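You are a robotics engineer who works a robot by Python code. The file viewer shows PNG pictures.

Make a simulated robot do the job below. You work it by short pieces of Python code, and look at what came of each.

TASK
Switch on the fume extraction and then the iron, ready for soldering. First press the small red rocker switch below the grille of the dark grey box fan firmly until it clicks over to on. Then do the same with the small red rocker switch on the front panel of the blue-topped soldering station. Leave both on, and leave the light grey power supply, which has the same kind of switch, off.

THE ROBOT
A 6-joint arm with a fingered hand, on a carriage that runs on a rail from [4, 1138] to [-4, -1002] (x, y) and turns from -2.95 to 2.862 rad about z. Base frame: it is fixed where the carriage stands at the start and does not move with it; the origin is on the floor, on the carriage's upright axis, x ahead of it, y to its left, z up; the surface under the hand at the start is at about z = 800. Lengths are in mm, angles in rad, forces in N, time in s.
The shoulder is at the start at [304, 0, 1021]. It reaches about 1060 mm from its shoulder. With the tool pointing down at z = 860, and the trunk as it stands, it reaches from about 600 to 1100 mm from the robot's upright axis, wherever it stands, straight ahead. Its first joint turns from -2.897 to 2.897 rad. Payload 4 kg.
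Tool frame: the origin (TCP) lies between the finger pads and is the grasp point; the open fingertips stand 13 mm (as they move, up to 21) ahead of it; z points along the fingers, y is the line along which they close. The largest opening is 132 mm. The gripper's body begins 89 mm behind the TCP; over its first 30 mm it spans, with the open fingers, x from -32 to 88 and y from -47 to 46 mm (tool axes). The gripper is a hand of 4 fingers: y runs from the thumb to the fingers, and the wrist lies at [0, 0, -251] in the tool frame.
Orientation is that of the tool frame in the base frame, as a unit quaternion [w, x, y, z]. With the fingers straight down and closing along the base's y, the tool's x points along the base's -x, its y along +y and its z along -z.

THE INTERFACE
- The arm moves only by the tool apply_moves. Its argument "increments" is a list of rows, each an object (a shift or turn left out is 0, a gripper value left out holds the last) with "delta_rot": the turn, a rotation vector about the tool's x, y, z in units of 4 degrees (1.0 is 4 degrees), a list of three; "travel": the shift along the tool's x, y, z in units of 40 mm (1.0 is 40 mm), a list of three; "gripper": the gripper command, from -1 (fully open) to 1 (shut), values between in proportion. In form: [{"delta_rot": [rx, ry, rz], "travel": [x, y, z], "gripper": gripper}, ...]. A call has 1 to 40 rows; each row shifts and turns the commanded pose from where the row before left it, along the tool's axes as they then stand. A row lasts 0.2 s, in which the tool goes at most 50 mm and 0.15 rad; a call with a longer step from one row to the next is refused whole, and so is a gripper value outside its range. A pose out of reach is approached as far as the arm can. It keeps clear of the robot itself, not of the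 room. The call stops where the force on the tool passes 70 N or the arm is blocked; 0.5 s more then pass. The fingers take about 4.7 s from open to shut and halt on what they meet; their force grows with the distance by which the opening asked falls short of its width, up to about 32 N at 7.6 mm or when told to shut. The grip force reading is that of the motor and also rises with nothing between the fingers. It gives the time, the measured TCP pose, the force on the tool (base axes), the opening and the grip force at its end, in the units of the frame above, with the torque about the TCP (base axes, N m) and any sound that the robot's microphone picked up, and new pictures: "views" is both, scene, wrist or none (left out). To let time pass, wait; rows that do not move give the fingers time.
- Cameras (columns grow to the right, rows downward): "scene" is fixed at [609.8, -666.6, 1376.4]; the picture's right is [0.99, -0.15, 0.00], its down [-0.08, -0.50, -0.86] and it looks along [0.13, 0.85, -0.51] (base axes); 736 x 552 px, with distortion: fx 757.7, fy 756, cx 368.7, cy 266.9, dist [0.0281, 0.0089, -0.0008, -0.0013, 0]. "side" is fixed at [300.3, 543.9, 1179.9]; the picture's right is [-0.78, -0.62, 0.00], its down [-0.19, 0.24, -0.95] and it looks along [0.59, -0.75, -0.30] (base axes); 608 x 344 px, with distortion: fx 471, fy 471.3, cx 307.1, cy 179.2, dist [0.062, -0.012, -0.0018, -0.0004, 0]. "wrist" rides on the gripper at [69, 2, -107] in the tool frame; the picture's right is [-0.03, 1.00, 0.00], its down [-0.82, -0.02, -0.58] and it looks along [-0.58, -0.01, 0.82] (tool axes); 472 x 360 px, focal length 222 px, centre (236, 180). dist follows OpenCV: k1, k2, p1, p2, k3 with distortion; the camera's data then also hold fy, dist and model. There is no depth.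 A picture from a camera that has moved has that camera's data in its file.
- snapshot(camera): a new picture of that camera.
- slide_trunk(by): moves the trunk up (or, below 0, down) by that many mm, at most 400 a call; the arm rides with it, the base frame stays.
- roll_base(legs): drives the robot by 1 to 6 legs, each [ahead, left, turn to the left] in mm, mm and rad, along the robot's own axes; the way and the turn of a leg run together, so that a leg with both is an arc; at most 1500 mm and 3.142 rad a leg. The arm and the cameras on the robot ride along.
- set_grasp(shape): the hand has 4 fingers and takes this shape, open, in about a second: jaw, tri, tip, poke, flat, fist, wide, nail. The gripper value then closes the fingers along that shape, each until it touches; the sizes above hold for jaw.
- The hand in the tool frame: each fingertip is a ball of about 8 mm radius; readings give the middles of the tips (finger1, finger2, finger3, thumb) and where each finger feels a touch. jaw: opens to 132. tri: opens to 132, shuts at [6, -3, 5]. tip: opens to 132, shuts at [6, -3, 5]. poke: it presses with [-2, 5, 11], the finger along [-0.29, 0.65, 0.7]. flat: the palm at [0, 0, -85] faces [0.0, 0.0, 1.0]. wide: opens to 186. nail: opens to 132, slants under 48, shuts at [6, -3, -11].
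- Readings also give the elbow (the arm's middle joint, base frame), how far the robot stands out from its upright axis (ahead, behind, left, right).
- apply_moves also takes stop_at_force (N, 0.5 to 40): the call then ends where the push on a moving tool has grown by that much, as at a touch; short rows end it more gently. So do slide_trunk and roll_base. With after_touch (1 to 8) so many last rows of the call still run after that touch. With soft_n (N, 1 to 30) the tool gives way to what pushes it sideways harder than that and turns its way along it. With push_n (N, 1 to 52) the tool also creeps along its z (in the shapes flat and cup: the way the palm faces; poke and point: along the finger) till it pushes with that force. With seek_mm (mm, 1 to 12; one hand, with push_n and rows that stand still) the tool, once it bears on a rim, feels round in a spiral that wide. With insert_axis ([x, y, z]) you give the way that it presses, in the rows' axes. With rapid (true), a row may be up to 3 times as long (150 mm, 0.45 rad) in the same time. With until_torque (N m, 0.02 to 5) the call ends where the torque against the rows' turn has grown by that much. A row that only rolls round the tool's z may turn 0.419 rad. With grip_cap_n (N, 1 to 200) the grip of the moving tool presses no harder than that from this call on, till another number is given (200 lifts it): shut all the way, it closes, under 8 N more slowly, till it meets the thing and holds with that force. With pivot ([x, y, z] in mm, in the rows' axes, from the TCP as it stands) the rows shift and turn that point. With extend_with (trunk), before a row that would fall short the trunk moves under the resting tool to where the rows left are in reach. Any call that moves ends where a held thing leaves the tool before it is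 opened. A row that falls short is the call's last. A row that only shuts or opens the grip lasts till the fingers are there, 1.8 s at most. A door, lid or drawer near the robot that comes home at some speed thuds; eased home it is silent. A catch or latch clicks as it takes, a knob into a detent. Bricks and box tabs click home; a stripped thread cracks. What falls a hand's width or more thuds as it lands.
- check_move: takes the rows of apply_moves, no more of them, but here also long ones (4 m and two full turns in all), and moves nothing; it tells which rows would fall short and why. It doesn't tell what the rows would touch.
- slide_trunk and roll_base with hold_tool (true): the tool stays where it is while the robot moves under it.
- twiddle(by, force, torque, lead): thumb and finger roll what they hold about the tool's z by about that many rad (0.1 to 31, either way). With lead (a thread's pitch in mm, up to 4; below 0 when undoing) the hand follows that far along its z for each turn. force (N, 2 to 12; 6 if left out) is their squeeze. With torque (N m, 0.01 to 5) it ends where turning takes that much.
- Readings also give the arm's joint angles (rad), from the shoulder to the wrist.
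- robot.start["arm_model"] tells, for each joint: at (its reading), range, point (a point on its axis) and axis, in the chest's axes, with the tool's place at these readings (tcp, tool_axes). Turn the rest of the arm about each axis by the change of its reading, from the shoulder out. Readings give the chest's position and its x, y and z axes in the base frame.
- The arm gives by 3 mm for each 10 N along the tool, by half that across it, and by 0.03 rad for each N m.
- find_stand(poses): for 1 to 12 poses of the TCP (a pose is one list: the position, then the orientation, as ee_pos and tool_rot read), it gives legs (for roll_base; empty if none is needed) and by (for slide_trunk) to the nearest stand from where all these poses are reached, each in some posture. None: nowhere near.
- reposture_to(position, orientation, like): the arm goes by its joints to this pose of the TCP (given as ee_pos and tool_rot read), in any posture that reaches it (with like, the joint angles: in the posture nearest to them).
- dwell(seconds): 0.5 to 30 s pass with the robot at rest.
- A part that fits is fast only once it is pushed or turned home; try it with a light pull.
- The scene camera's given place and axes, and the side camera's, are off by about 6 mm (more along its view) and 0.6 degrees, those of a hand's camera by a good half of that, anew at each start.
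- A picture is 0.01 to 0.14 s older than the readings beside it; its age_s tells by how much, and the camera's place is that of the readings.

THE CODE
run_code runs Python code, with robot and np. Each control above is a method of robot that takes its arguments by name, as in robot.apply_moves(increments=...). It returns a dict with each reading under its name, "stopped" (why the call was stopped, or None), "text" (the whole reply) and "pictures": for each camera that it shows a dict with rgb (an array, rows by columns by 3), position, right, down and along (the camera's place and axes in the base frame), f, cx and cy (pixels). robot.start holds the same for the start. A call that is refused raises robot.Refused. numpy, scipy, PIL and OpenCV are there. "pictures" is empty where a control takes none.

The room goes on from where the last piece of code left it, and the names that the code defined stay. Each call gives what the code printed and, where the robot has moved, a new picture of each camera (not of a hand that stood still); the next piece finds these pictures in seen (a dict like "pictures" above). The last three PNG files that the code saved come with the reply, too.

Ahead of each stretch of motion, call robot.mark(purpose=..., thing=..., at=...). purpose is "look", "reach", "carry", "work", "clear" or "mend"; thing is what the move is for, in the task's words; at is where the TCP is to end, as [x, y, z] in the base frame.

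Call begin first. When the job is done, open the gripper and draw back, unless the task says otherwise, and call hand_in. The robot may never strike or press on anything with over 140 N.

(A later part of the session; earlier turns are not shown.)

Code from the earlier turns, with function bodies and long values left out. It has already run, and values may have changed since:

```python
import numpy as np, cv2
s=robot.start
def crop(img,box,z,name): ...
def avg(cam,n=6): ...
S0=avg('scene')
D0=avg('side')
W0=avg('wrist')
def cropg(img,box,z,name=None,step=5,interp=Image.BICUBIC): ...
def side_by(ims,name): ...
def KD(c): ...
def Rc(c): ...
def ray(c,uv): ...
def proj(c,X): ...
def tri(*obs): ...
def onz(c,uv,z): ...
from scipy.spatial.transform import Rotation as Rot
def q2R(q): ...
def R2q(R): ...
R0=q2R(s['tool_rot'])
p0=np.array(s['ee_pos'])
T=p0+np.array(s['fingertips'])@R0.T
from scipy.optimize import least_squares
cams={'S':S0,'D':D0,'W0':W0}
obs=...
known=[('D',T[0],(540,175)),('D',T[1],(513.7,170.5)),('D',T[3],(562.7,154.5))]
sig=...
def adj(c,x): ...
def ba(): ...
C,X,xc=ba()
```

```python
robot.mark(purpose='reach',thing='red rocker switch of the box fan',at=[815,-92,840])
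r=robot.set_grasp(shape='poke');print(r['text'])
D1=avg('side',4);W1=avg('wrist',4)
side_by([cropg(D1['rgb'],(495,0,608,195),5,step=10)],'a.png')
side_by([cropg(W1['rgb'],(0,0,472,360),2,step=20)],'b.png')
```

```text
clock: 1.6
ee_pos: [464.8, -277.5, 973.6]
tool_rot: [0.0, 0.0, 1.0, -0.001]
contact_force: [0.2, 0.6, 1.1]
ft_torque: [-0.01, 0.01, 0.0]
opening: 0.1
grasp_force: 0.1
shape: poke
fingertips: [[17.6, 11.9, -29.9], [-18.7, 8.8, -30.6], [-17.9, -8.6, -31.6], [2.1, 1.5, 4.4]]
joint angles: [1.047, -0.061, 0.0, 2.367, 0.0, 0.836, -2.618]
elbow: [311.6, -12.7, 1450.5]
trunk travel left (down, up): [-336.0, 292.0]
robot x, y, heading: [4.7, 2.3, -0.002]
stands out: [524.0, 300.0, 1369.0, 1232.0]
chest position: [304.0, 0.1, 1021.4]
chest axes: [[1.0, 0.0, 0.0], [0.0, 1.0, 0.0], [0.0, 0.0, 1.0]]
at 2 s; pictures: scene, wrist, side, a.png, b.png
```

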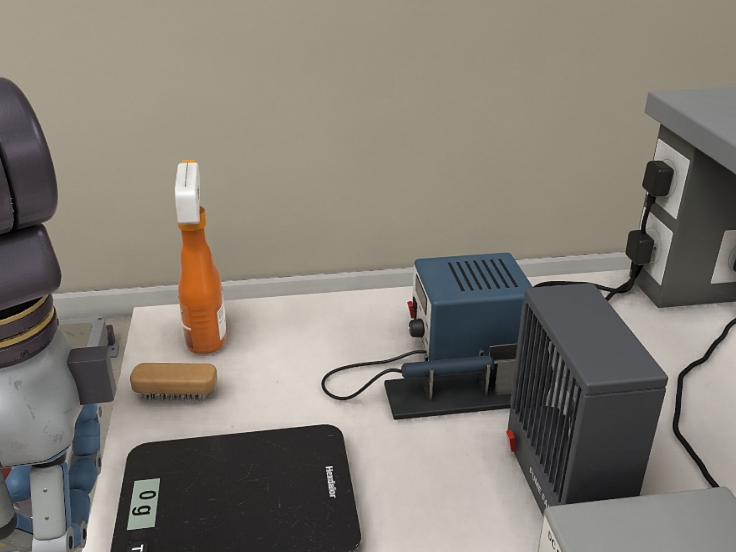

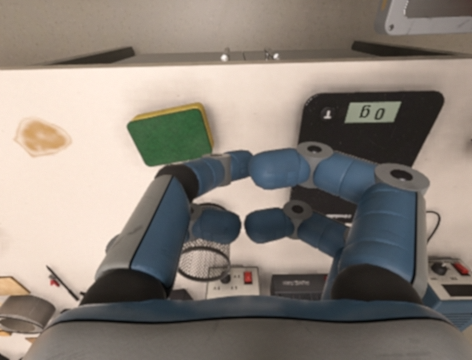

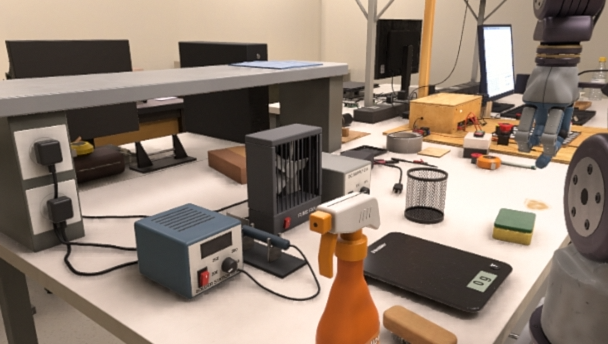

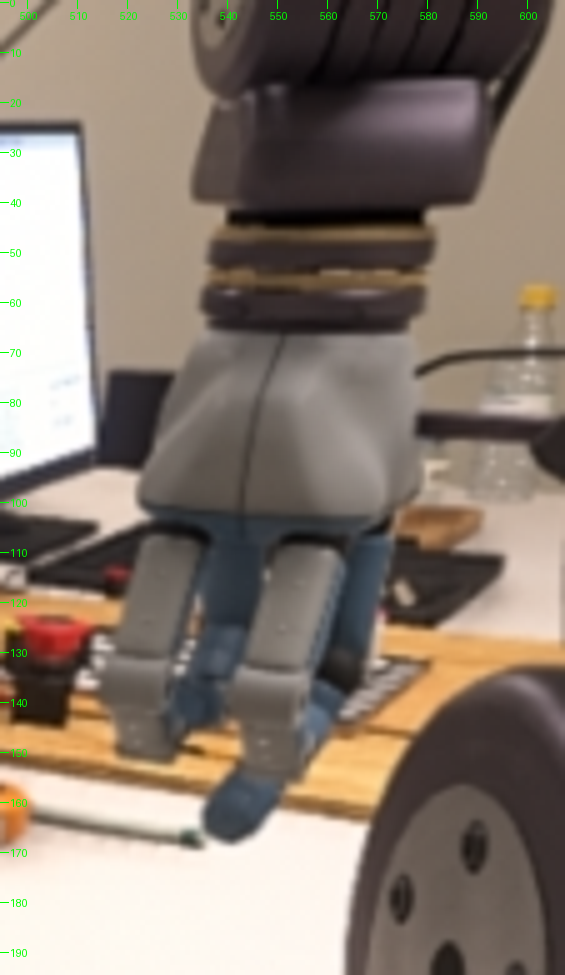

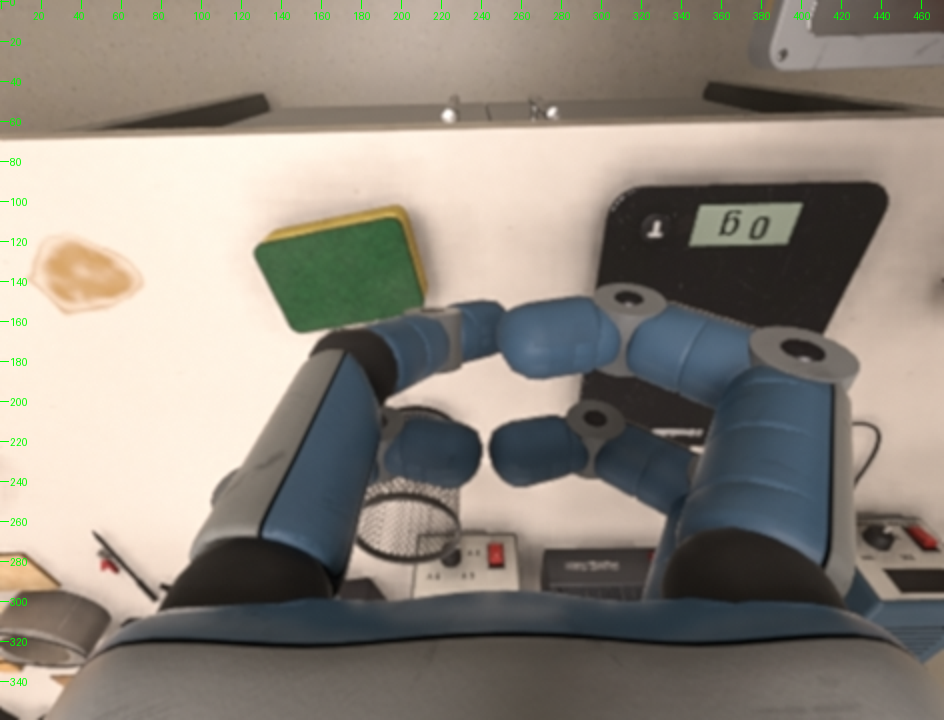

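```python
def wtool(uv,x):
    o,d=ray(C['W0'],uv);o=R0.T@(o-p0);d=R0.T@d
    return o+d*(x-o[0])/d[0]
print('f1 PIP',wtool((401,174),28),'DIP',wtool((313,148.5),27),'base',wtool((372,295),22))
print('f2 DIP',wtool((297,208),-9))
print('th MCP',wtool((176,181),18),'IP',wtool((220,168),9),'base',wtool((130,298),20))
am=s['arm_model'];ch=np.array(s['chest position'])
def fk(q,chest=ch):
    R=np.eye(3);t=np.zeros(3);pts=[]
    for i in range(7):
        a=np.array(am['axis'][i]);p=np.array(am['point'][i]);pts.append(R@p+t+chest)
        Ri=Rot.from_rotvec(a*(q[i]-am['at'][i])).as_matrix()
        t=R@(p-Ri@p)+t;R=R@Ri
    return R@np.array(am['tcp'])+t+chest,R@np.array(am['tool_axes']).T,np.array(pts)
idx=[0,1,3,4,5,6]
def ik(p,R,q0,chest=ch):
    def f(x):
        q=np.zeros(7);q[idx]=x;P_,R_,_=fk(q,chest)
        return np.r_[P_-p,300*Rot.from_matrix(R_@R.T).as_rotvec()]
    o=least_squares(f,np.array(q0)[idx]);q=np.zeros(7);q[idx]=o.x;return q,o.cost
def seg(a,b,r,n=4): return [(*(np.array(a)+(np.array(b)-np.array(a))*t),r) for t in np.linspace(0,1,n)]
H=[]
for sx,sy in [(1,1),(-1,1),(-1,-1)]:
    H+=seg((18*sx,36*sy,-85),(18*sx,57*sy,-42),12)+seg((18*sx,57*sy,-42),(18*sx,28*sy,-31),11)+seg((18*sx,28*sy,-31),(18*sx,9*sy,-30),10)
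H+=seg((18,-36,-85),(18,-33,-35),12)+seg((18,-33,-35),(9,-12,-11),10)
for x in(-35,35):
    for y in(-47,0,47):
        for z in(-89,-138):H.append((x,y,z,2))
for x in(55,90):
    for y in(-25,0,25):
        for z in(-89,-130):H.append((x,y,z,2))
H+=seg((0,0,-150),(0,0,-190),42,2)+[(0,0,-215,58),(0,0,-251,65)]
H=np.array(H);TIP=np.array([2.1,1.5,4.4]);FD=np.array([-.29,.65,.7]);FD/=np.linalg.norm(FD)
boxes={'table':((440,-1500,700),(1500,290,799)),'fan':((858,-212,798),(930,-62,988)),'st':((802,70,798),(933,179,891)),
'knob':((785,100,822),(803,126,848)),'psu':((824,-350,798),(980,-243,893)),'scale':((460,-198,798),(682,-32,820)),
'stand':((742,-18,798),(930,47,805)),'iron':((735,0,798),(900,28,851)),'bottle':((503,140,798),(565,203,930)),'bhead':((518,130,930),(553,232,1030)),
'cup':((635,-378,798),(722,-291,895)),'brush':((458,38,798),(550,80,840)),'cord':((668,10,798),(803,100,815)),'sponge':((470,-410,798),(570,-300,835))}
def clear(Pw,rad):
    out={}
    for k,(lo,hi) in boxes.items():
        d=np.maximum(np.array(lo)-Pw,Pw-np.array(hi))
        out[k]=float((np.linalg.norm(np.maximum(d,0),axis=1)+np.minimum(d.max(1),0)-rad).min())
    return out
def ori(th,yaw,roll):
    return (Rot.from_euler('z',yaw,degrees=True)*Rot.from_euler('y',-(90-th),degrees=True)).as_matrix()@np.diag([-1.,1,-1])@Rot.from_euler('z',roll,degrees=True).as_matrix()
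for nm,tp in [('fan',np.array([845,-92,825.])),('st',np.array([790,154.6,833.]))]:
    res=[]
    for th in range(20,75,5):
        for yaw in range(-50,55,10):
            for roll in range(-180,180,15):
                R=ori(th,yaw,roll);p=tp-R@TIP
                c=clear(p+H[:,:3]@R.T,H[:,3]);k=min(c,key=c.get)
                if c[k]>11 and c['bhead']>25: res.append((round(np.degrees(np.arccos((R@FD)[0]))),th,yaw,roll,k,round(c[k]),round(c['bhead']),round(np.linalg.norm(p-251*R[:,2]-ch))))
    res.sort();print(nm,len(res))
    for x in res[:25]:print(x)
```

```text
f1 PIP [ 28.    57.47 -46.44] DIP [ 27.    33.   -23.63] base [ 22.    29.65 -85.84]
f2 DIP [ -9.    30.8  -23.05]
th MCP [ 18.   -27.48 -33.5 ] IP [  9.   -10.36  -9.4 ] base [ 20.   -26.89 -84.72]
fan 28
(34, 40, -10, 0, 'fan', 11, 150, 356)
(34, 40, 0, 15, 'fan', 12, 179, 360)
(35, 40, 10, 30, 'fan', 12, 212, 374)
(44, 40, -10, -15, 'table', 14, 149, 356)
(44, 40, 0, 0, 'fan', 16, 179, 360)
(44, 40, 10, 15, 'table', 14, 212, 374)
(45, 25, 20, -180, 'table', 12, 244, 375)
(45, 40, 20, 30, 'fan', 13, 246, 394)
(45, 45, 0, 0, 'fan', 13, 185, 374)
(45, 45, 10, 15, 'fan', 12, 215, 386)
(46, 45, -10, -15, 'fan', 12, 159, 370)
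(49, 30, 20, -180, 'fan', 12, 243, 378)
(51, 35, 10, 165, 'table', 12, 206, 361)
(52, 25, 10, -180, 'table', 12, 203, 350)
(52, 40, 0, -15, 'fan', 12, 178, 360)
(53, 40, -10, -30, 'fan', 11, 149, 356)
(55, 30, 10, -180, 'fan', 15, 204, 354)
(59, 25, 0, -180, 'table', 12, 163, 334)
(59, 35, 0, 165, 'table', 12, 171, 347)
(59, 35, 10, -180, 'fan', 14, 206, 361)
(61, 35, 20, -165, 'table', 13, 242, 383)
(62, 30, 0, -180, 'fan', 13, 166, 339)
(62, 40, 0, 165, 'fan', 13, 176, 357)
(63, 40, 10, -180, 'fan', 13, 208, 370)
(65, 40, 20, -165, 'fan', 12, 241, 390)
st 0
at 2 s; pictures: none, as the robot has not moved
```

```python
H=[]
for sx,sy in [(1,1),(-1,1),(-1,-1)]:
    H+=seg((18*sx,30*sy,-85),(18*sx,57*sy,-46),11)+seg((18*sx,57*sy,-46),(18*sx,32*sy,-23.5),9.5)+seg((18*sx,32*sy,-23.5),(18*sx,9*sy,-30),9)
H+=seg((18,-28,-85),(16,-28,-34),11)+seg((16,-28,-34),(8,-11,-10),9)
for x in(-35,35):
    for y in(-47,0,47):
        for z in(-89,-138):H.append((x,y,z,2))
for x in(55,88):
    for y in(-25,0,25):
        for z in(-89,-130):H.append((x,y,z,2))
H+=seg((0,0,-150),(0,0,-190),40,2)+[(0,0,-215,55),(0,0,-251,62)]
H=np.array(H)
for nm,tp in [('fan',np.array([845,-92,825.])),('st',np.array([790,154.6,833.]))]:
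    res=[]
    for th in range(20,75,5):
        for yaw in range(-50,55,5):
            for roll in range(-180,180,10):
                R=ori(th,yaw,roll);p=tp-R@TIP
                c=clear(p+H[:,:3]@R.T,H[:,3]);k=min(c,key=c.get)
                if c[k]>(11 if nm=='fan' else 7) and c['bhead']>18: res.append((round(np.degrees(np.arccos((R@FD)[0]))),th,yaw,roll,{a:round(b) for a,b in c.items() if b<40},round(np.linalg.norm(p-251*R[:,2]-ch))))
    res.sort(key=lambda x:x[0]);print(nm,len(res))
    for x in res[:(20 if nm=='fan' else 70)]:print(x)
```

```text
fan 28
(42, 40, 5, 10, {'table': 16, 'fan': 11, 'scale': 21, 'iron': 28}, 366)
(43, 40, -15, -20, {'table': 15, 'fan': 11, 'scale': 22, 'stand': 19, 'iron': 15, 'cord': 33}, 357)
(44, 40, 0, 0, {'table': 18, 'fan': 12, 'scale': 24, 'stand': 33, 'iron': 26}, 360)
(52, 30, 15, -180, {'table': 13, 'fan': 11, 'stand': 31, 'iron': 38}, 365)
(55, 30, 10, -180, {'table': 13, 'fan': 14, 'stand': 27, 'iron': 33}, 354)
(58, 35, 5, 170, {'table': 12, 'fan': 12, 'stand': 24, 'iron': 32}, 353)
(59, 30, 5, -180, {'table': 13, 'fan': 15, 'stand': 23, 'iron': 27}, 345)
(59, 35, 10, -180, {'table': 16, 'fan': 12, 'stand': 30, 'iron': 33}, 361)
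(61, 35, 15, -170, {'table': 12, 'fan': 11, 'stand': 38, 'iron': 34}, 371)
(62, 30, 0, -180, {'table': 13, 'fan': 14, 'stand': 21, 'iron': 22, 'cord': 36}, 339)
(62, 35, 0, 170, {'table': 12, 'fan': 14, 'stand': 20, 'iron': 27, 'cord': 39}, 347)
(62, 35, 5, -180, {'table': 16, 'fan': 13, 'stand': 27, 'iron': 27}, 353)
(64, 35, 10, -170, {'table': 12, 'fan': 13, 'stand': 36, 'iron': 29}, 361)
(65, 40, 0, 170, {'table': 15, 'fan': 11, 'stand': 25, 'iron': 27}, 357)
(66, 30, -5, -180, {'table': 13, 'fan': 12, 'stand': 19, 'iron': 18, 'cord': 32}, 335)
(66, 35, -5, 170, {'table': 12, 'fan': 13, 'stand': 18, 'iron': 22, 'cord': 34}, 343)
(66, 35, 0, -180, {'table': 16, 'fan': 12, 'stand': 25, 'iron': 22, 'cord': 38}, 347)
(66, 40, 5, -180, {'table': 19, 'fan': 12, 'stand': 31, 'iron': 27}, 363)
(67, 35, 5, -170, {'table': 12, 'fan': 12, 'stand': 33, 'iron': 24}, 352)
(68, 40, -10, 160, {'table': 11, 'fan': 12, 'stand': 16, 'iron': 23, 'cord': 34}, 353)
st 3
(37, 35, -40, -40, {'table': 13, 'st': 8, 'knob': 18, 'bhead': 34}, 438)
(43, 35, -45, -50, {'table': 9, 'st': 7, 'knob': 19}, 456)
(43, 40, -35, -40, {'table': 18, 'st': 8, 'knob': 16, 'bhead': 23}, 422)
at 2 s; pictures: none, as the robot has not moved
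```

```python
side_by([cropg(S0['rgb'],(160,150,240,360),5,step=10),cropg(D0['rgb'],(300,185,390,344),6,step=10)],'a.png')
im=S0['rgb'].copy()
for z in range(-100,-300,-25):
    uv=proj(C['S'],p0+R0@np.array([0,0,z]));
    out=[proj(C['S'],p0+R0@np.array([-rr*.93,-rr*-.36,z])) for rr in (30,40,50,60)]
    for u in out: cv2.circle(im,(int(round(u[0])),int(round(u[1]))),1,(0,255,0),-1)
    print(z,uv,np.array(out)[:,0])
side_by([cropg(im,(0,0,200,552),2,step=20)],'b.png')
```

```text
-100 [ 18.74 406.82] [ 72.22  89.31 106.04 122.44]
-125 [  8.79 372.93] [ 64.06  81.7   98.96 115.87]
-150 [ -1.82 337.05] [ 55.39  73.62  91.45 108.91]
-175 [-13.14 298.97] [ 46.15  65.01  83.46 101.5 ]
-200 [-25.27 258.46] [36.28 55.83 74.93 93.61]
-225 [-38.29 215.26] [25.7  46.   65.82 85.17]
-250 [-52.34 169.05] [14.34 35.44 56.03 76.13]
-275 [-67.53 119.47] [ 2.08 24.07 45.5  66.4 ]
at 2 s; pictures: a.png, b.png
```

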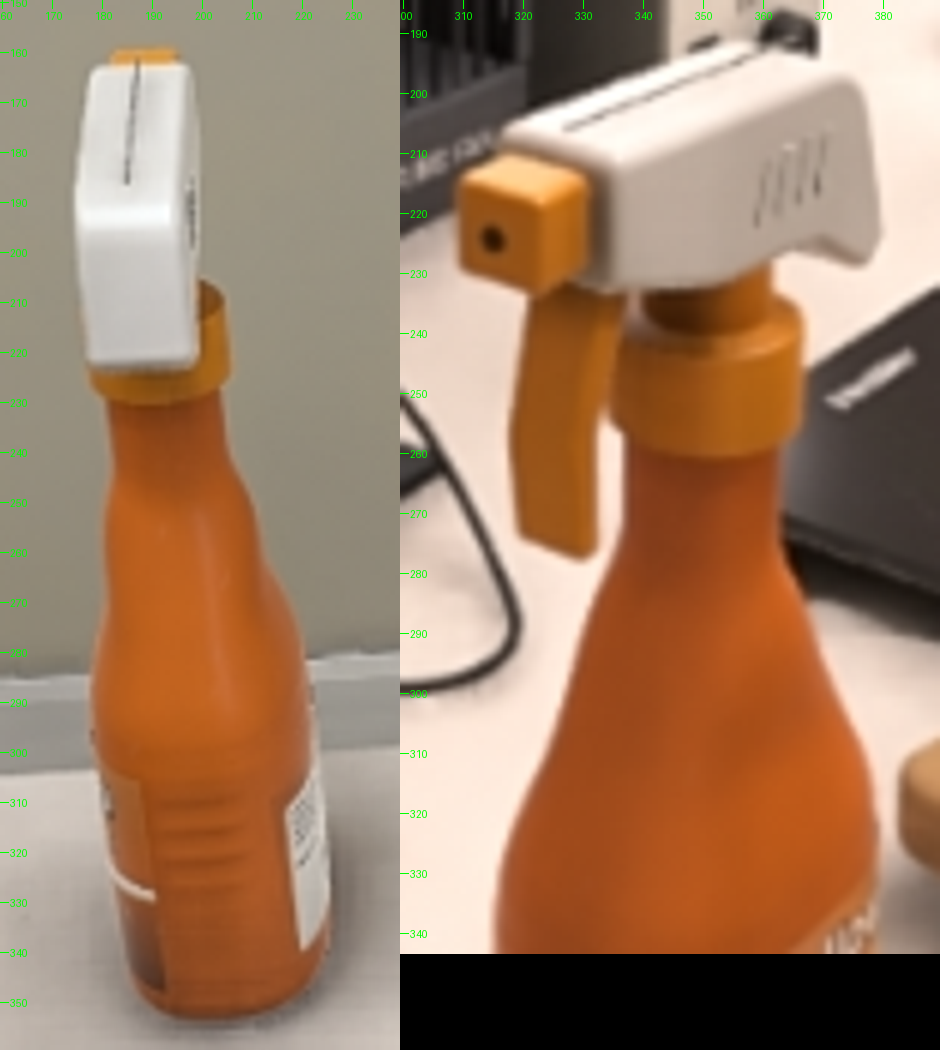

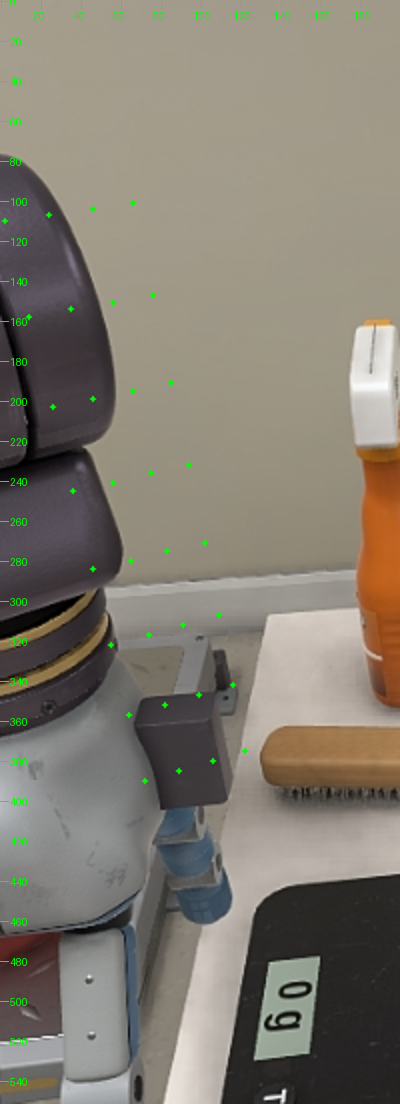

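```python
print('head rear',tri((C['S'],(184.5,191.5)),(C['D'],(366,193.5))),'head front',tri((C['S'],(187,162)),(C['D'],(326.5,206))))
H=np.vstack([H[:-4],[(0,0,-150,34),(0,0,-175,36),(0,0,-200,46),(0,0,-251,56)]])
boxes['bhead']=((515,135,930),(550,232,1030))
tp=np.array([789,154.6,833.]);res=[]
for th in range(20,75,5):
    for yaw in range(-30,45,5):
        for roll in range(-180,180,10):
            R=ori(th,yaw,roll);p=tp-R@TIP
            c=clear(p+H[:,:3]@R.T,H[:,3]);k=min(c,key=c.get)
            if c[k]>4.5 and c['bhead']>15: res.append((round(np.degrees(np.arccos((R@FD)[0]))),th,yaw,roll,{a:round(b) for a,b in c.items() if b<60},round(np.linalg.norm(p-251*R[:,2]-ch))))
res.sort(key=lambda x:x[0]);print(len(res))
for x in res[:90]:print(x)
```

```text
head rear (array([ 533.05,  148.55, 1017.01]), [array([ 0.7, -0.6]), array([0.8, 0.5])]) head front (array([ 533.26,  217.8 , 1024.22]), [array([ 0.4, -0.4]), array([0.6, 0.5])])
65
(32, 40, -30, -20, {'table': 23, 'st': 6, 'knob': 17, 'bottle': 45, 'bhead': 17, 'cord': 46}, 405)
(39, 40, -30, -30, {'table': 20, 'st': 9, 'knob': 16, 'bottle': 45, 'bhead': 17, 'cord': 46}, 405)
(39, 45, -25, -20, {'table': 26, 'st': 6, 'knob': 15, 'bottle': 53, 'bhead': 21, 'cord': 45}, 396)
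(42, 45, -30, -30, {'table': 24, 'st': 7, 'knob': 15, 'bhead': 29, 'cord': 47}, 410)
(43, 50, -5, 0, {'table': 32, 'st': 5, 'knob': 10, 'bhead': 21, 'cord': 37}, 364)
(45, 45, -25, -30, {'table': 24, 'st': 8, 'knob': 14, 'bottle': 53, 'bhead': 21, 'cord': 45}, 396)
(45, 50, -20, -20, {'table': 30, 'st': 6, 'knob': 13, 'bhead': 30, 'cord': 44}, 393)
(45, 50, 5, 10, {'table': 31, 'st': 5, 'knob': 6, 'iron': 58, 'bhead': 21, 'cord': 32}, 352)
(46, 40, -30, -40, {'table': 18, 'st': 8, 'knob': 15, 'bottle': 46, 'bhead': 18, 'cord': 47}, 405)
(46, 50, -10, -10, {'table': 32, 'st': 7, 'knob': 11, 'bhead': 23, 'cord': 40}, 372)
(48, 50, 0, 0, {'table': 32, 'st': 6, 'knob': 10, 'bhead': 20, 'cord': 35}, 357)
(49, 50, -15, -20, {'table': 30, 'st': 5, 'knob': 11, 'bhead': 26, 'cord': 43}, 382)
(71, 50, 0, 170, {'table': 29, 'st': 5, 'knob': 10, 'iron': 59, 'bottle': 57, 'bhead': 17, 'cord': 27}, 355)
(73, 45, -25, 140, {'table': 18, 'st': 7, 'knob': 18, 'bottle': 49, 'bhead': 18, 'cord': 40}, 395)
(73, 50, 5, -180, {'table': 33, 'st': 7, 'knob': 7, 'iron': 57, 'bottle': 58, 'bhead': 18, 'cord': 24}, 350)
(74, 50, -10, 160, {'table': 26, 'st': 6, 'knob': 14, 'bottle': 58, 'bhead': 20, 'cord': 32}, 371)
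(75, 50, -5, 170, {'table': 29, 'st': 8, 'knob': 10, 'bottle': 58, 'bhead': 18, 'cord': 29}, 362)
(76, 50, -20, 150, {'table': 24, 'st': 6, 'knob': 17, 'bhead': 27, 'cord': 37}, 391)
(77, 40, -30, 140, {'table': 14, 'st': 9, 'knob': 22, 'bottle': 42, 'bhead': 15, 'cord': 41}, 404)
(77, 50, 0, -180, {'table': 33, 'st': 9, 'knob': 7, 'bottle': 57, 'bhead': 17, 'cord': 26}, 355)
(78, 45, -30, 140, {'table': 18, 'st': 8, 'knob': 21, 'bottle': 57, 'bhead': 26, 'cord': 42}, 409)
(78, 50, -15, 160, {'table': 26, 'st': 8, 'knob': 14, 'bhead': 23, 'cord': 34}, 380)
(79, 45, -25, 150, {'table': 20, 'st': 8, 'knob': 18, 'bottle': 49, 'bhead': 18, 'cord': 38}, 395)
(79, 50, -10, 170, {'table': 29, 'st': 8, 'knob': 11, 'bottle': 59, 'bhead': 20, 'cord': 31}, 371)
(79, 55, -5, 170, {'table': 33, 'st': 5, 'knob': 10, 'bhead': 36, 'cord': 31}, 378)
(80, 50, -30, 140, {'table': 22, 'st': 5, 'knob': 19, 'bhead': 39, 'cord': 42}, 416)
(80, 50, -5, -180, {'table': 33, 'st': 8, 'knob': 8, 'bottle': 58, 'bhead': 18, 'cord': 28}, 363)
(81, 40, -30, 150, {'table': 16, 'st': 7, 'knob': 20, 'bottle': 42, 'bhead': 16, 'cord': 39}, 405)
(81, 50, -25, 150, {'table': 24, 'st': 7, 'knob': 17, 'bhead': 33, 'cord': 39}, 403)
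(81, 55, -15, 160, {'table': 30, 'st': 5, 'knob': 13, 'bhead': 40, 'cord': 35}, 393)
(81, 55, 0, -180, {'table': 36, 'st': 6, 'knob': 7, 'bhead': 35, 'cord': 28}, 372)
(82, 50, -20, 160, {'table': 26, 'st': 7, 'knob': 14, 'bhead': 27, 'cord': 36}, 392)
(82, 50, 0, -170, {'table': 30, 'st': 7, 'knob': 5, 'bottle': 58, 'bhead': 17, 'cord': 25}, 356)
(82, 55, -10, 170, {'table': 33, 'st': 7, 'knob': 10, 'bhead': 38, 'cord': 32}, 385)
(83, 45, -30, 150, {'table': 20, 'st': 7, 'knob': 19, 'bottle': 58, 'bhead': 26, 'cord': 40}, 409)
(83, 45, -25, 160, {'table': 23, 'st': 7, 'knob': 16, 'bottle': 49, 'bhead': 18, 'cord': 36}, 395)
(83, 50, -15, 170, {'table': 29, 'st': 7, 'knob': 11, 'bhead': 23, 'cord': 33}, 381)
(84, 50, -10, -180, {'table': 33, 'st': 6, 'knob': 8, 'bottle': 59, 'bhead': 20, 'cord': 30}, 371)
(84, 55, -20, 160, {'table': 30, 'st': 6, 'knob': 13, 'bhead': 44, 'cord': 37}, 403)
(84, 55, -5, -180, {'table': 36, 'st': 6, 'knob': 8, 'bhead': 36, 'cord': 30}, 378)
(85, 40, -30, 160, {'table': 19, 'st': 6, 'knob': 18, 'bottle': 43, 'bhead': 16, 'cord': 38}, 405)
(85, 50, -30, 150, {'table': 24, 'st': 6, 'knob': 18, 'bhead': 39, 'cord': 41}, 416)
(85, 50, -5, -170, {'table': 30, 'st': 6, 'knob': 6, 'bottle': 58, 'bhead': 18, 'cord': 27}, 363)
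(86, 50, -25, 160, {'table': 26, 'st': 6, 'knob': 15, 'bhead': 33, 'cord': 38}, 404)
(86, 50, -20, 170, {'table': 29, 'st': 6, 'knob': 12, 'bhead': 27, 'cord': 35}, 392)
(86, 55, -15, 170, {'table': 33, 'st': 6, 'knob': 11, 'bhead': 41, 'cord': 34}, 394)
(86, 55, 0, -170, {'table': 33, 'st': 6, 'knob': 5, 'bhead': 36, 'cord': 28}, 372)
(87, 35, 25, -80, {'table': 5, 'st': 5, 'knob': 9, 'stand': 49, 'iron': 11, 'bottle': 39, 'bhead': 27, 'cord': 7}, 306)
(87, 35, 25, -70, {'table': 5, 'st': 5, 'knob': 6, 'stand': 41, 'iron': 17, 'bottle': 39, 'bhead': 28, 'cord': 15}, 306)
(87, 45, -25, 170, {'table': 26, 'st': 5, 'knob': 14, 'bottle': 49, 'bhead': 18, 'cord': 36}, 396)
(87, 50, -15, -180, {'table': 33, 'st': 5, 'knob': 10, 'bhead': 23, 'cord': 32}, 381)
(87, 55, -30, 150, {'table': 28, 'st': 5, 'knob': 17, 'bhead': 55, 'cord': 41}, 424)
(87, 55, -10, -180, {'table': 36, 'st': 5, 'knob': 8, 'bhead': 38, 'cord': 33}, 385)
(87, 60, 5, -170, {'table': 36, 'st': 5, 'knob': 5, 'bhead': 57, 'cord': 29}, 386)
(88, 45, -30, 160, {'table': 23, 'st': 5, 'knob': 17, 'bottle': 58, 'bhead': 27, 'cord': 39}, 410)
(88, 50, -10, -170, {'table': 30, 'st': 5, 'knob': 8, 'bottle': 59, 'bhead': 20, 'cord': 29}, 372)
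(88, 55, -25, 160, {'table': 30, 'st': 5, 'knob': 14, 'bhead': 49, 'cord': 39}, 413)
(88, 60, -5, -180, {'table': 39, 'st': 5, 'knob': 8, 'bhead': 57, 'cord': 32}, 395)
(89, 40, -30, 170, {'table': 23, 'st': 5, 'knob': 17, 'bottle': 43, 'bhead': 16, 'cord': 38}, 405)
(89, 40, 20, -90, {'table': 13, 'st': 5, 'knob': 11, 'iron': 27, 'bottle': 38, 'bhead': 15, 'cord': 5}, 315)
(89, 40, 20, -80, {'table': 11, 'st': 5, 'knob': 11, 'stand': 59, 'iron': 22, 'bottle': 38, 'bhead': 16, 'cord': 13}, 316)
(89, 45, 20, -120, {'table': 18, 'st': 5, 'knob': 5, 'stand': 48, 'iron': 55, 'bottle': 53, 'bhead': 23, 'cord': 11}, 329)
(89, 50, -5, -160, {'table': 27, 'st': 5, 'knob': 7, 'bottle': 58, 'bhead': 19, 'cord': 25}, 363)
(89, 55, -5, -170, {'table': 33, 'st': 5, 'knob': 6, 'bhead': 36, 'cord': 30}, 378)
(90, 50, 0, -150, {'table': 25, 'st': 5, 'knob': 7, 'bottle': 58, 'bhead': 18, 'cord': 21}, 356)
at 2 s; pictures: none, as the robot has not moved
```

```python
from scipy.spatial.transform import Slerp
def rows_from(poses,p,R):
    rows=[]
    for P_,R_ in poses:
        rows.append({'travel':(R.T@(P_-p)/40).tolist(),'delta_rot':(np.degrees(Rot.from_matrix(R.T@R_).as_rotvec())/4).tolist()})
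        p,R=P_,R_
    return rows
def bez(pts,t):
    pts=[np.array(x,float) for x in pts]
    while len(pts)>1: pts=[a+(b-a)*t for a,b in zip(pts,pts[1:])]
    return pts[0]
def ease(n): 
    t=np.arange(1,n+1)/n; return .25*t+.75*(3*t*t-2*t**3)
def audit(poses,q):
    for P_,R_ in poses:
        q,cost=ik(P_,R_,q);pts=fk(q)[2]
        fa=np.array(seg(pts[5],pts[4],60,8))[1:]
        Hh=np.vstack([H,[(*TIP,8)]])
        c=clear(np.vstack([P_+Hh[:,:3]@R_.T,fa[:,:3]]),np.r_[Hh[:,3],fa[:,3]])
        print(np.round(P_+R_@TIP),q,{a:round(b) for a,b in c.items() if b<45})
cur=r
pc,Rcur=np.array(cur['ee_pos']),q2R(cur['tool_rot'])
Rf=ori(43,0,0);pf=np.array([815,-92,851.])-Rf@TIP
sl=Slerp([0,1],Rot.from_matrix([Rcur,Rf]))
poses=[(bez([pc,[700,-120,935],pf],t),sl(min(t,1)).as_matrix()) for t in ease(16)]
audit(poses,cur['joint angles'])
rows=rows_from(poses,pc,Rcur)
print(robot.check_move(increments=rows)['text'])
```

```text
[ 474. -269.  967.] [ 1.02 -0.06  0.    2.38  0.02  0.82 -2.6 ] {}
[ 492. -257.  964.] [ 0.97 -0.07  0.    2.39  0.06  0.79 -2.58] {}
[ 516. -241.  960.] [ 0.91 -0.07  0.    2.41  0.11  0.74 -2.56] {}
[ 544. -224.  954.] [ 0.83 -0.07  0.    2.43  0.17  0.68 -2.53] {}
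[ 574. -205.  947.] [ 0.75 -0.05  0.    2.45  0.25  0.61 -2.52] {}
[ 606. -186.  939.] [ 0.67 -0.03  0.    2.47  0.34  0.51 -2.53] {}
[ 638. -168.  930.] [ 0.59  0.    0.    2.48  0.48  0.41 -2.58] {}
[ 669. -151.  920.] [ 0.52  0.05  0.    2.49  0.71  0.31 -2.74] {}
[ 699. -136.  910.] [ 0.46  0.1   0.    2.5   1.11  0.23 -3.09] {}
[ 725. -124.  899.] [ 0.41  0.16  0.    2.5   1.73  0.21 -3.66] {}
[ 749. -114.  888.] [ 0.37  0.22  0.    2.5   2.23  0.26 -4.13] {}
[ 770. -106.  878.] [ 0.34  0.28  0.    2.5   2.51  0.35 -4.37] {}
[ 787. -100.  869.] [ 0.31  0.34  0.    2.5   2.65  0.44 -4.49] {}
[800. -96. 861.] [ 0.3   0.39  0.    2.49  2.72  0.52 -4.56] {'iron': 42}
[809. -93. 855.] [ 0.29  0.43  0.    2.48  2.76  0.58 -4.59] {'fan': 41, 'scale': 36, 'iron': 36}
[815. -92. 851.] [ 0.28  0.45  0.    2.48  2.79  0.62 -4.61] {'table': 44, 'fan': 35, 'scale': 30, 'iron': 32}
would fall short: row 10, 11, 12, 13, 14, 15, 16 (row 10: joint 6 at its end (1 is at the shoulder); short by 31.0 mm and 0.087 rad; another posture of the arm reaches the last pose; with extend_with the robot looks for a place from which the rows are in reach)
fingertips at the last pose, as now bent (base frame): [[779.0, -81.0, 862.0], [802.0, -84.0, 889.0], [802.0, -102.0, 889.0], [814.0, -91.0, 851.0]]
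at 2 s; pictures: scene, wrist, side
```

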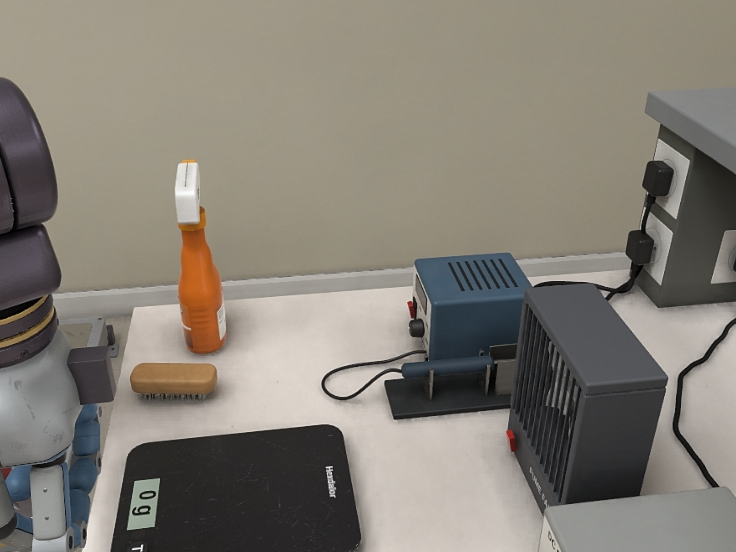

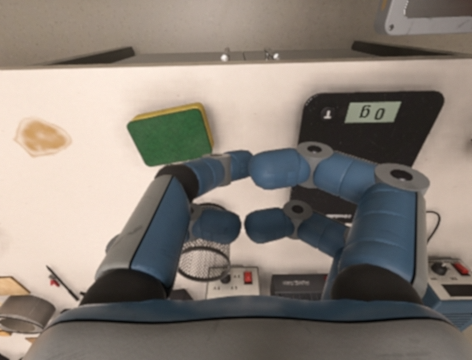

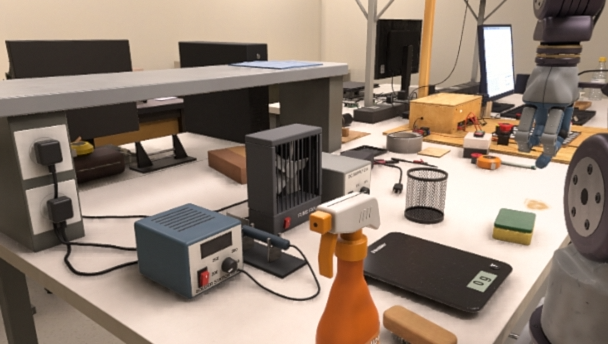

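```python
qf,cost=ik(pf,Rf,[.28,.45,0,2.48,-.35,-.62,-1.47]);print(qf,cost)
q0=np.array(cur['joint angles'])
for t in np.linspace(0,1,13):
    q=q0+(qf-q0)*t;P_,R_,pts=fk(q)
    c=clear(P_+H[:,:3]@R_.T,H[:,3]);print(np.round(P_),np.round(pts[3]),{a:round(b) for a,b in c.items() if b<70})
for o in [(45,-30,-27),(50,-15,-15),(48,-22,-20)]:
    Rs=ori(*o)
    for tp in ([755,154.6,855],[789,154.6,833]):
        audit([(np.array(tp)-Rs@TIP,Rs)],qf)
```

```text
[ 0.28  0.45  0.    2.48 -0.36 -0.62 -1.47] 1.7819762549660124e-26
[ 464. -277.  973.] [ 311.  -12. 1447.] {}
[ 490. -288.  957.] [ 322.  -27. 1446.] {}
[ 519. -296.  943.] [ 334.  -40. 1444.] {}
[ 551. -299.  929.] [ 349.  -51. 1442.] {}
[ 584. -298.  916.] [ 364.  -61. 1438.] {'cup': 52}
[ 618. -291.  905.] [ 381.  -69. 1434.] {'cup': 25}
[ 652. -278.  894.] [ 399.  -74. 1430.] {'cup': 1}
[ 686. -260.  885.] [ 418.  -78. 1424.] {'scale': 66, 'cup': 11}
[ 718. -236.  877.] [ 438.  -79. 1418.] {'scale': 53, 'cup': 25}
[ 747. -207.  870.] [ 457.  -78. 1411.] {'table': 64, 'psu': 68, 'scale': 56, 'cup': 41}
[ 774. -173.  864.] [ 477.  -75. 1403.] {'table': 58, 'psu': 58, 'scale': 53, 'cup': 70}
[ 796. -135.  859.] [ 496.  -69. 1395.] {'table': 53, 'fan': 54, 'psu': 64, 'scale': 40, 'iron': 68}
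[813. -93. 856.] [ 516.  -61. 1386.] {'table': 49, 'fan': 40, 'scale': 30, 'stand': 59, 'iron': 32, 'cord': 64}
[755. 155. 855.] [-0.69  0.47  0.    2.35  1.55 -0.72 -2.5 ] {'st': 37, 'knob': 34, 'bottle': 35, 'bhead': -4}
[789. 155. 833.] [-0.64  0.55  0.    2.28  1.49 -0.71 -2.49] {'table': 24, 'st': 5, 'knob': 15, 'bhead': 18}
[755. 155. 855.] [-0.59  0.39  0.    2.44  1.24 -0.54 -2.3 ] {'st': 39, 'knob': 34, 'bottle': 36, 'bhead': -3}
[789. 155. 833.] [-0.54  0.48  0.    2.36  1.16 -0.53 -2.27] {'table': 26, 'st': 5, 'knob': 12, 'bhead': 21, 'cord': 43}
[755. 155. 855.] [-0.64  0.42  0.    2.4   1.39 -0.62 -2.39] {'st': 38, 'knob': 34, 'bottle': 35, 'bhead': -5}
[789. 155. 833.] [-0.59  0.51  0.    2.33  1.32 -0.61 -2.37] {'table': 26, 'st': 5, 'knob': 14, 'bhead': 18, 'cord': 45}
at 2 s; pictures: none, as the robot has not moved
```

```python
def qpath(t):
    q=q0+(qf-q0)*t
    a=1-(1-t)**1.8
    q[0]=q0[0]+(qf[0]-q0[0])*a; q[6]=q0[6]+(qf[6]-q0[6])*a
    return q
e0=pc-fk(q0)[0]
poses=[]
for t in ease(16):
    P_,R_,_=fk(qpath(t));U,_,V=np.linalg.svd(R_);poses.append((P_+e0*(1-t),U@V))
audit(poses,q0)
rows=rows_from(poses,pc,Rcur)
print(max(np.linalg.norm(x['travel']) for x in rows)*40,max(np.linalg.norm(x['delta_rot']) for x in rows)*4)
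print(robot.check_move(increments=rows)['text'])
```

```text
[ 474. -277.  964.] [ 1.01 -0.05  0.    2.37 -0.01  0.8  -2.57] {}
[ 493. -278.  957.] [ 0.96 -0.03  0.    2.37 -0.02  0.75 -2.49] {}
[ 519. -278.  947.] [ 0.89 -0.    0.    2.38 -0.04  0.67 -2.39] {}
[ 550. -275.  936.] [ 0.82  0.03  0.    2.38 -0.06  0.58 -2.27] {}
[ 585. -267.  924.] [ 0.73  0.07  0.    2.39 -0.09  0.47 -2.15] {}
[ 621. -255.  912.] [ 0.65  0.11  0.    2.4  -0.12  0.36 -2.03] {'cup': 34}
[ 658. -238.  900.] [ 0.57  0.15  0.    2.41 -0.15  0.23 -1.91] {'cup': 39}
[ 693. -218.  890.] [ 0.5   0.19  0.    2.42 -0.18  0.11 -1.8 ] {}
[ 724. -195.  880.] [ 0.44  0.24  0.    2.43 -0.23 -0.01 -1.68] {}
[ 750. -171.  872.] [ 0.39  0.28  0.    2.44 -0.24 -0.14 -1.62] {}
[ 771. -149.  865.] [ 0.34  0.32  0.    2.45 -0.27 -0.25 -1.57] {}
[ 787. -129.  860.] [ 0.32  0.36  0.    2.46 -0.29 -0.36 -1.52] {}
[ 799. -114.  856.] [ 0.3   0.39  0.    2.47 -0.32 -0.45 -1.49] {}
[ 807. -103.  853.] [ 0.29  0.42  0.    2.47 -0.33 -0.53 -1.48] {'fan': 43, 'scale': 39, 'iron': 42}
[812. -96. 852.] [ 0.28  0.44  0.    2.48 -0.35 -0.58 -1.47] {'table': 45, 'fan': 38, 'scale': 33, 'iron': 35}
[815. -92. 851.] [ 0.28  0.45  0.    2.48 -0.36 -0.62 -1.47] {'table': 44, 'fan': 35, 'scale': 30, 'iron': 32}
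41.77679926114047 4.9209441386469095
every row is in reach
fingertips at the last pose, as now bent (base frame): [[779.0, -81.0, 863.0], [802.0, -84.0, 890.0], [802.0, -102.0, 890.0], [814.0, -91.0, 851.0]]
at 2 s; pictures: scene, wrist, side
```

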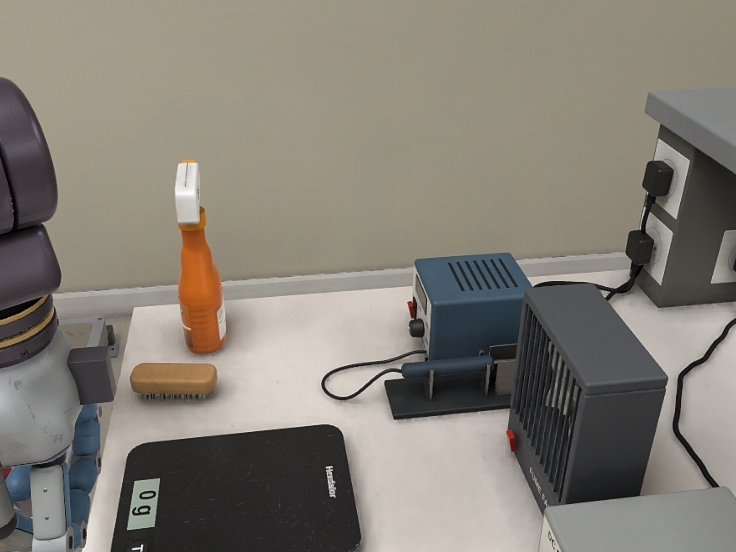

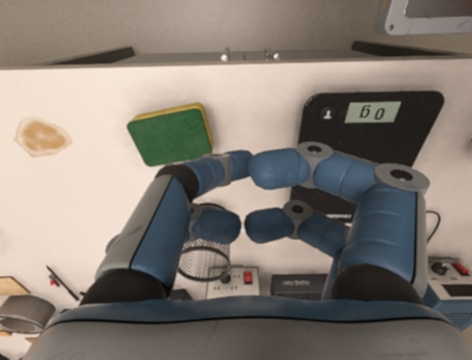

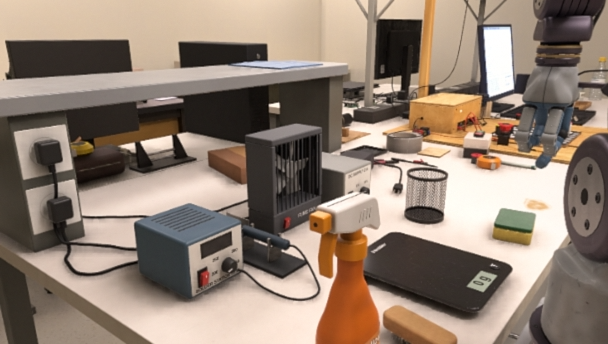

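```python
robot.mark(purpose='reach',thing='red rocker switch of the box fan',at=pf.tolist())
cur=robot.apply_moves(increments=rows);print(cur['text'])
S2=avg('scene',4);D2=avg('side',4);W2=avg('wrist',4)
def tips(r): return np.array(r['ee_pos'])+np.array(r['fingertips'])@q2R(r['tool_rot']).T
T2=tips(cur);print(T2,proj(C['S'],T2),proj(C['D'],T2))
W2c=adj(W2,xc[12:18])
print(proj(W2c,[X[k] for k in('fanTp','fanTm','fanBm','fanI')]),proj(W2c,T2))
side_by([cropg(W2['rgb'],(200,100,290,190),10,step=5)],'a.png')
side_by([cropg(S2['rgb'],(455,385,530,465),8,step=10),cropg(D2['rgb'],(270,185,330,245),11,step=10)],'b.png')
side_by([cropg(W2['rgb'],(0,0,472,360),2,step=20)],'c.png')
```

```text
clock: 5.4
ee_pos: [811.5, -91.8, 853.4]
tool_rot: [0.399, 0.002, 0.917, -0.001]
contact_force: [1.0, 0.5, 0.3]
ft_torque: [0.03, -0.04, -0.03]
opening: 0.1
grasp_force: 0.0
shape: poke
fingertips: [[17.8, 10.7, -33.6], [-18.5, 10.4, -33.2], [-18.2, -11.2, -33.1], [-0.6, -0.3, 4.2]]
joint angles: [0.276, 0.45, 0.0, 2.489, -0.34, -0.63, -1.48]
elbow: [516.7, -57.1, 1384.9]
joints allow a turn about the tool's z of: [4.363, -1.396]
trunk travel left (down, up): [-336.0, 292.0]
robot x, y, heading: [4.7, 2.3, -0.002]
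stands out: [829.0, 300.0, 1369.0, 1232.0]
chest position: [304.1, 0.1, 1021.4]
chest axes: [[1.0, 0.0, 0.0], [0.0, 1.0, 0.0], [0.0, 0.0, 1.0]]
[[ 774.83  -80.93  863.28]
 [ 799.86  -81.34  889.56]
 [ 799.64 -102.94  889.28]
 [ 814.98  -92.12  850.98]] [[437.76 408.49]
 [463.67 385.8 ]
 [469.34 400.07]
 [478.56 421.07]] [[314.76 212.38]
 [304.06 195.55]
 [311.48 192.62]
 [301.32 211.68]]
[[246.45 146.78]
 [230.97 147.34]
 [231.78 124.99]
 [238.68 141.71]] [[264.13 178.01]
 [260.1  234.04]
 [219.19 234.17]
 [238.58 167.88]]
at 5 s; pictures: scene, wrist, side, a.png, b.png, c.png
```

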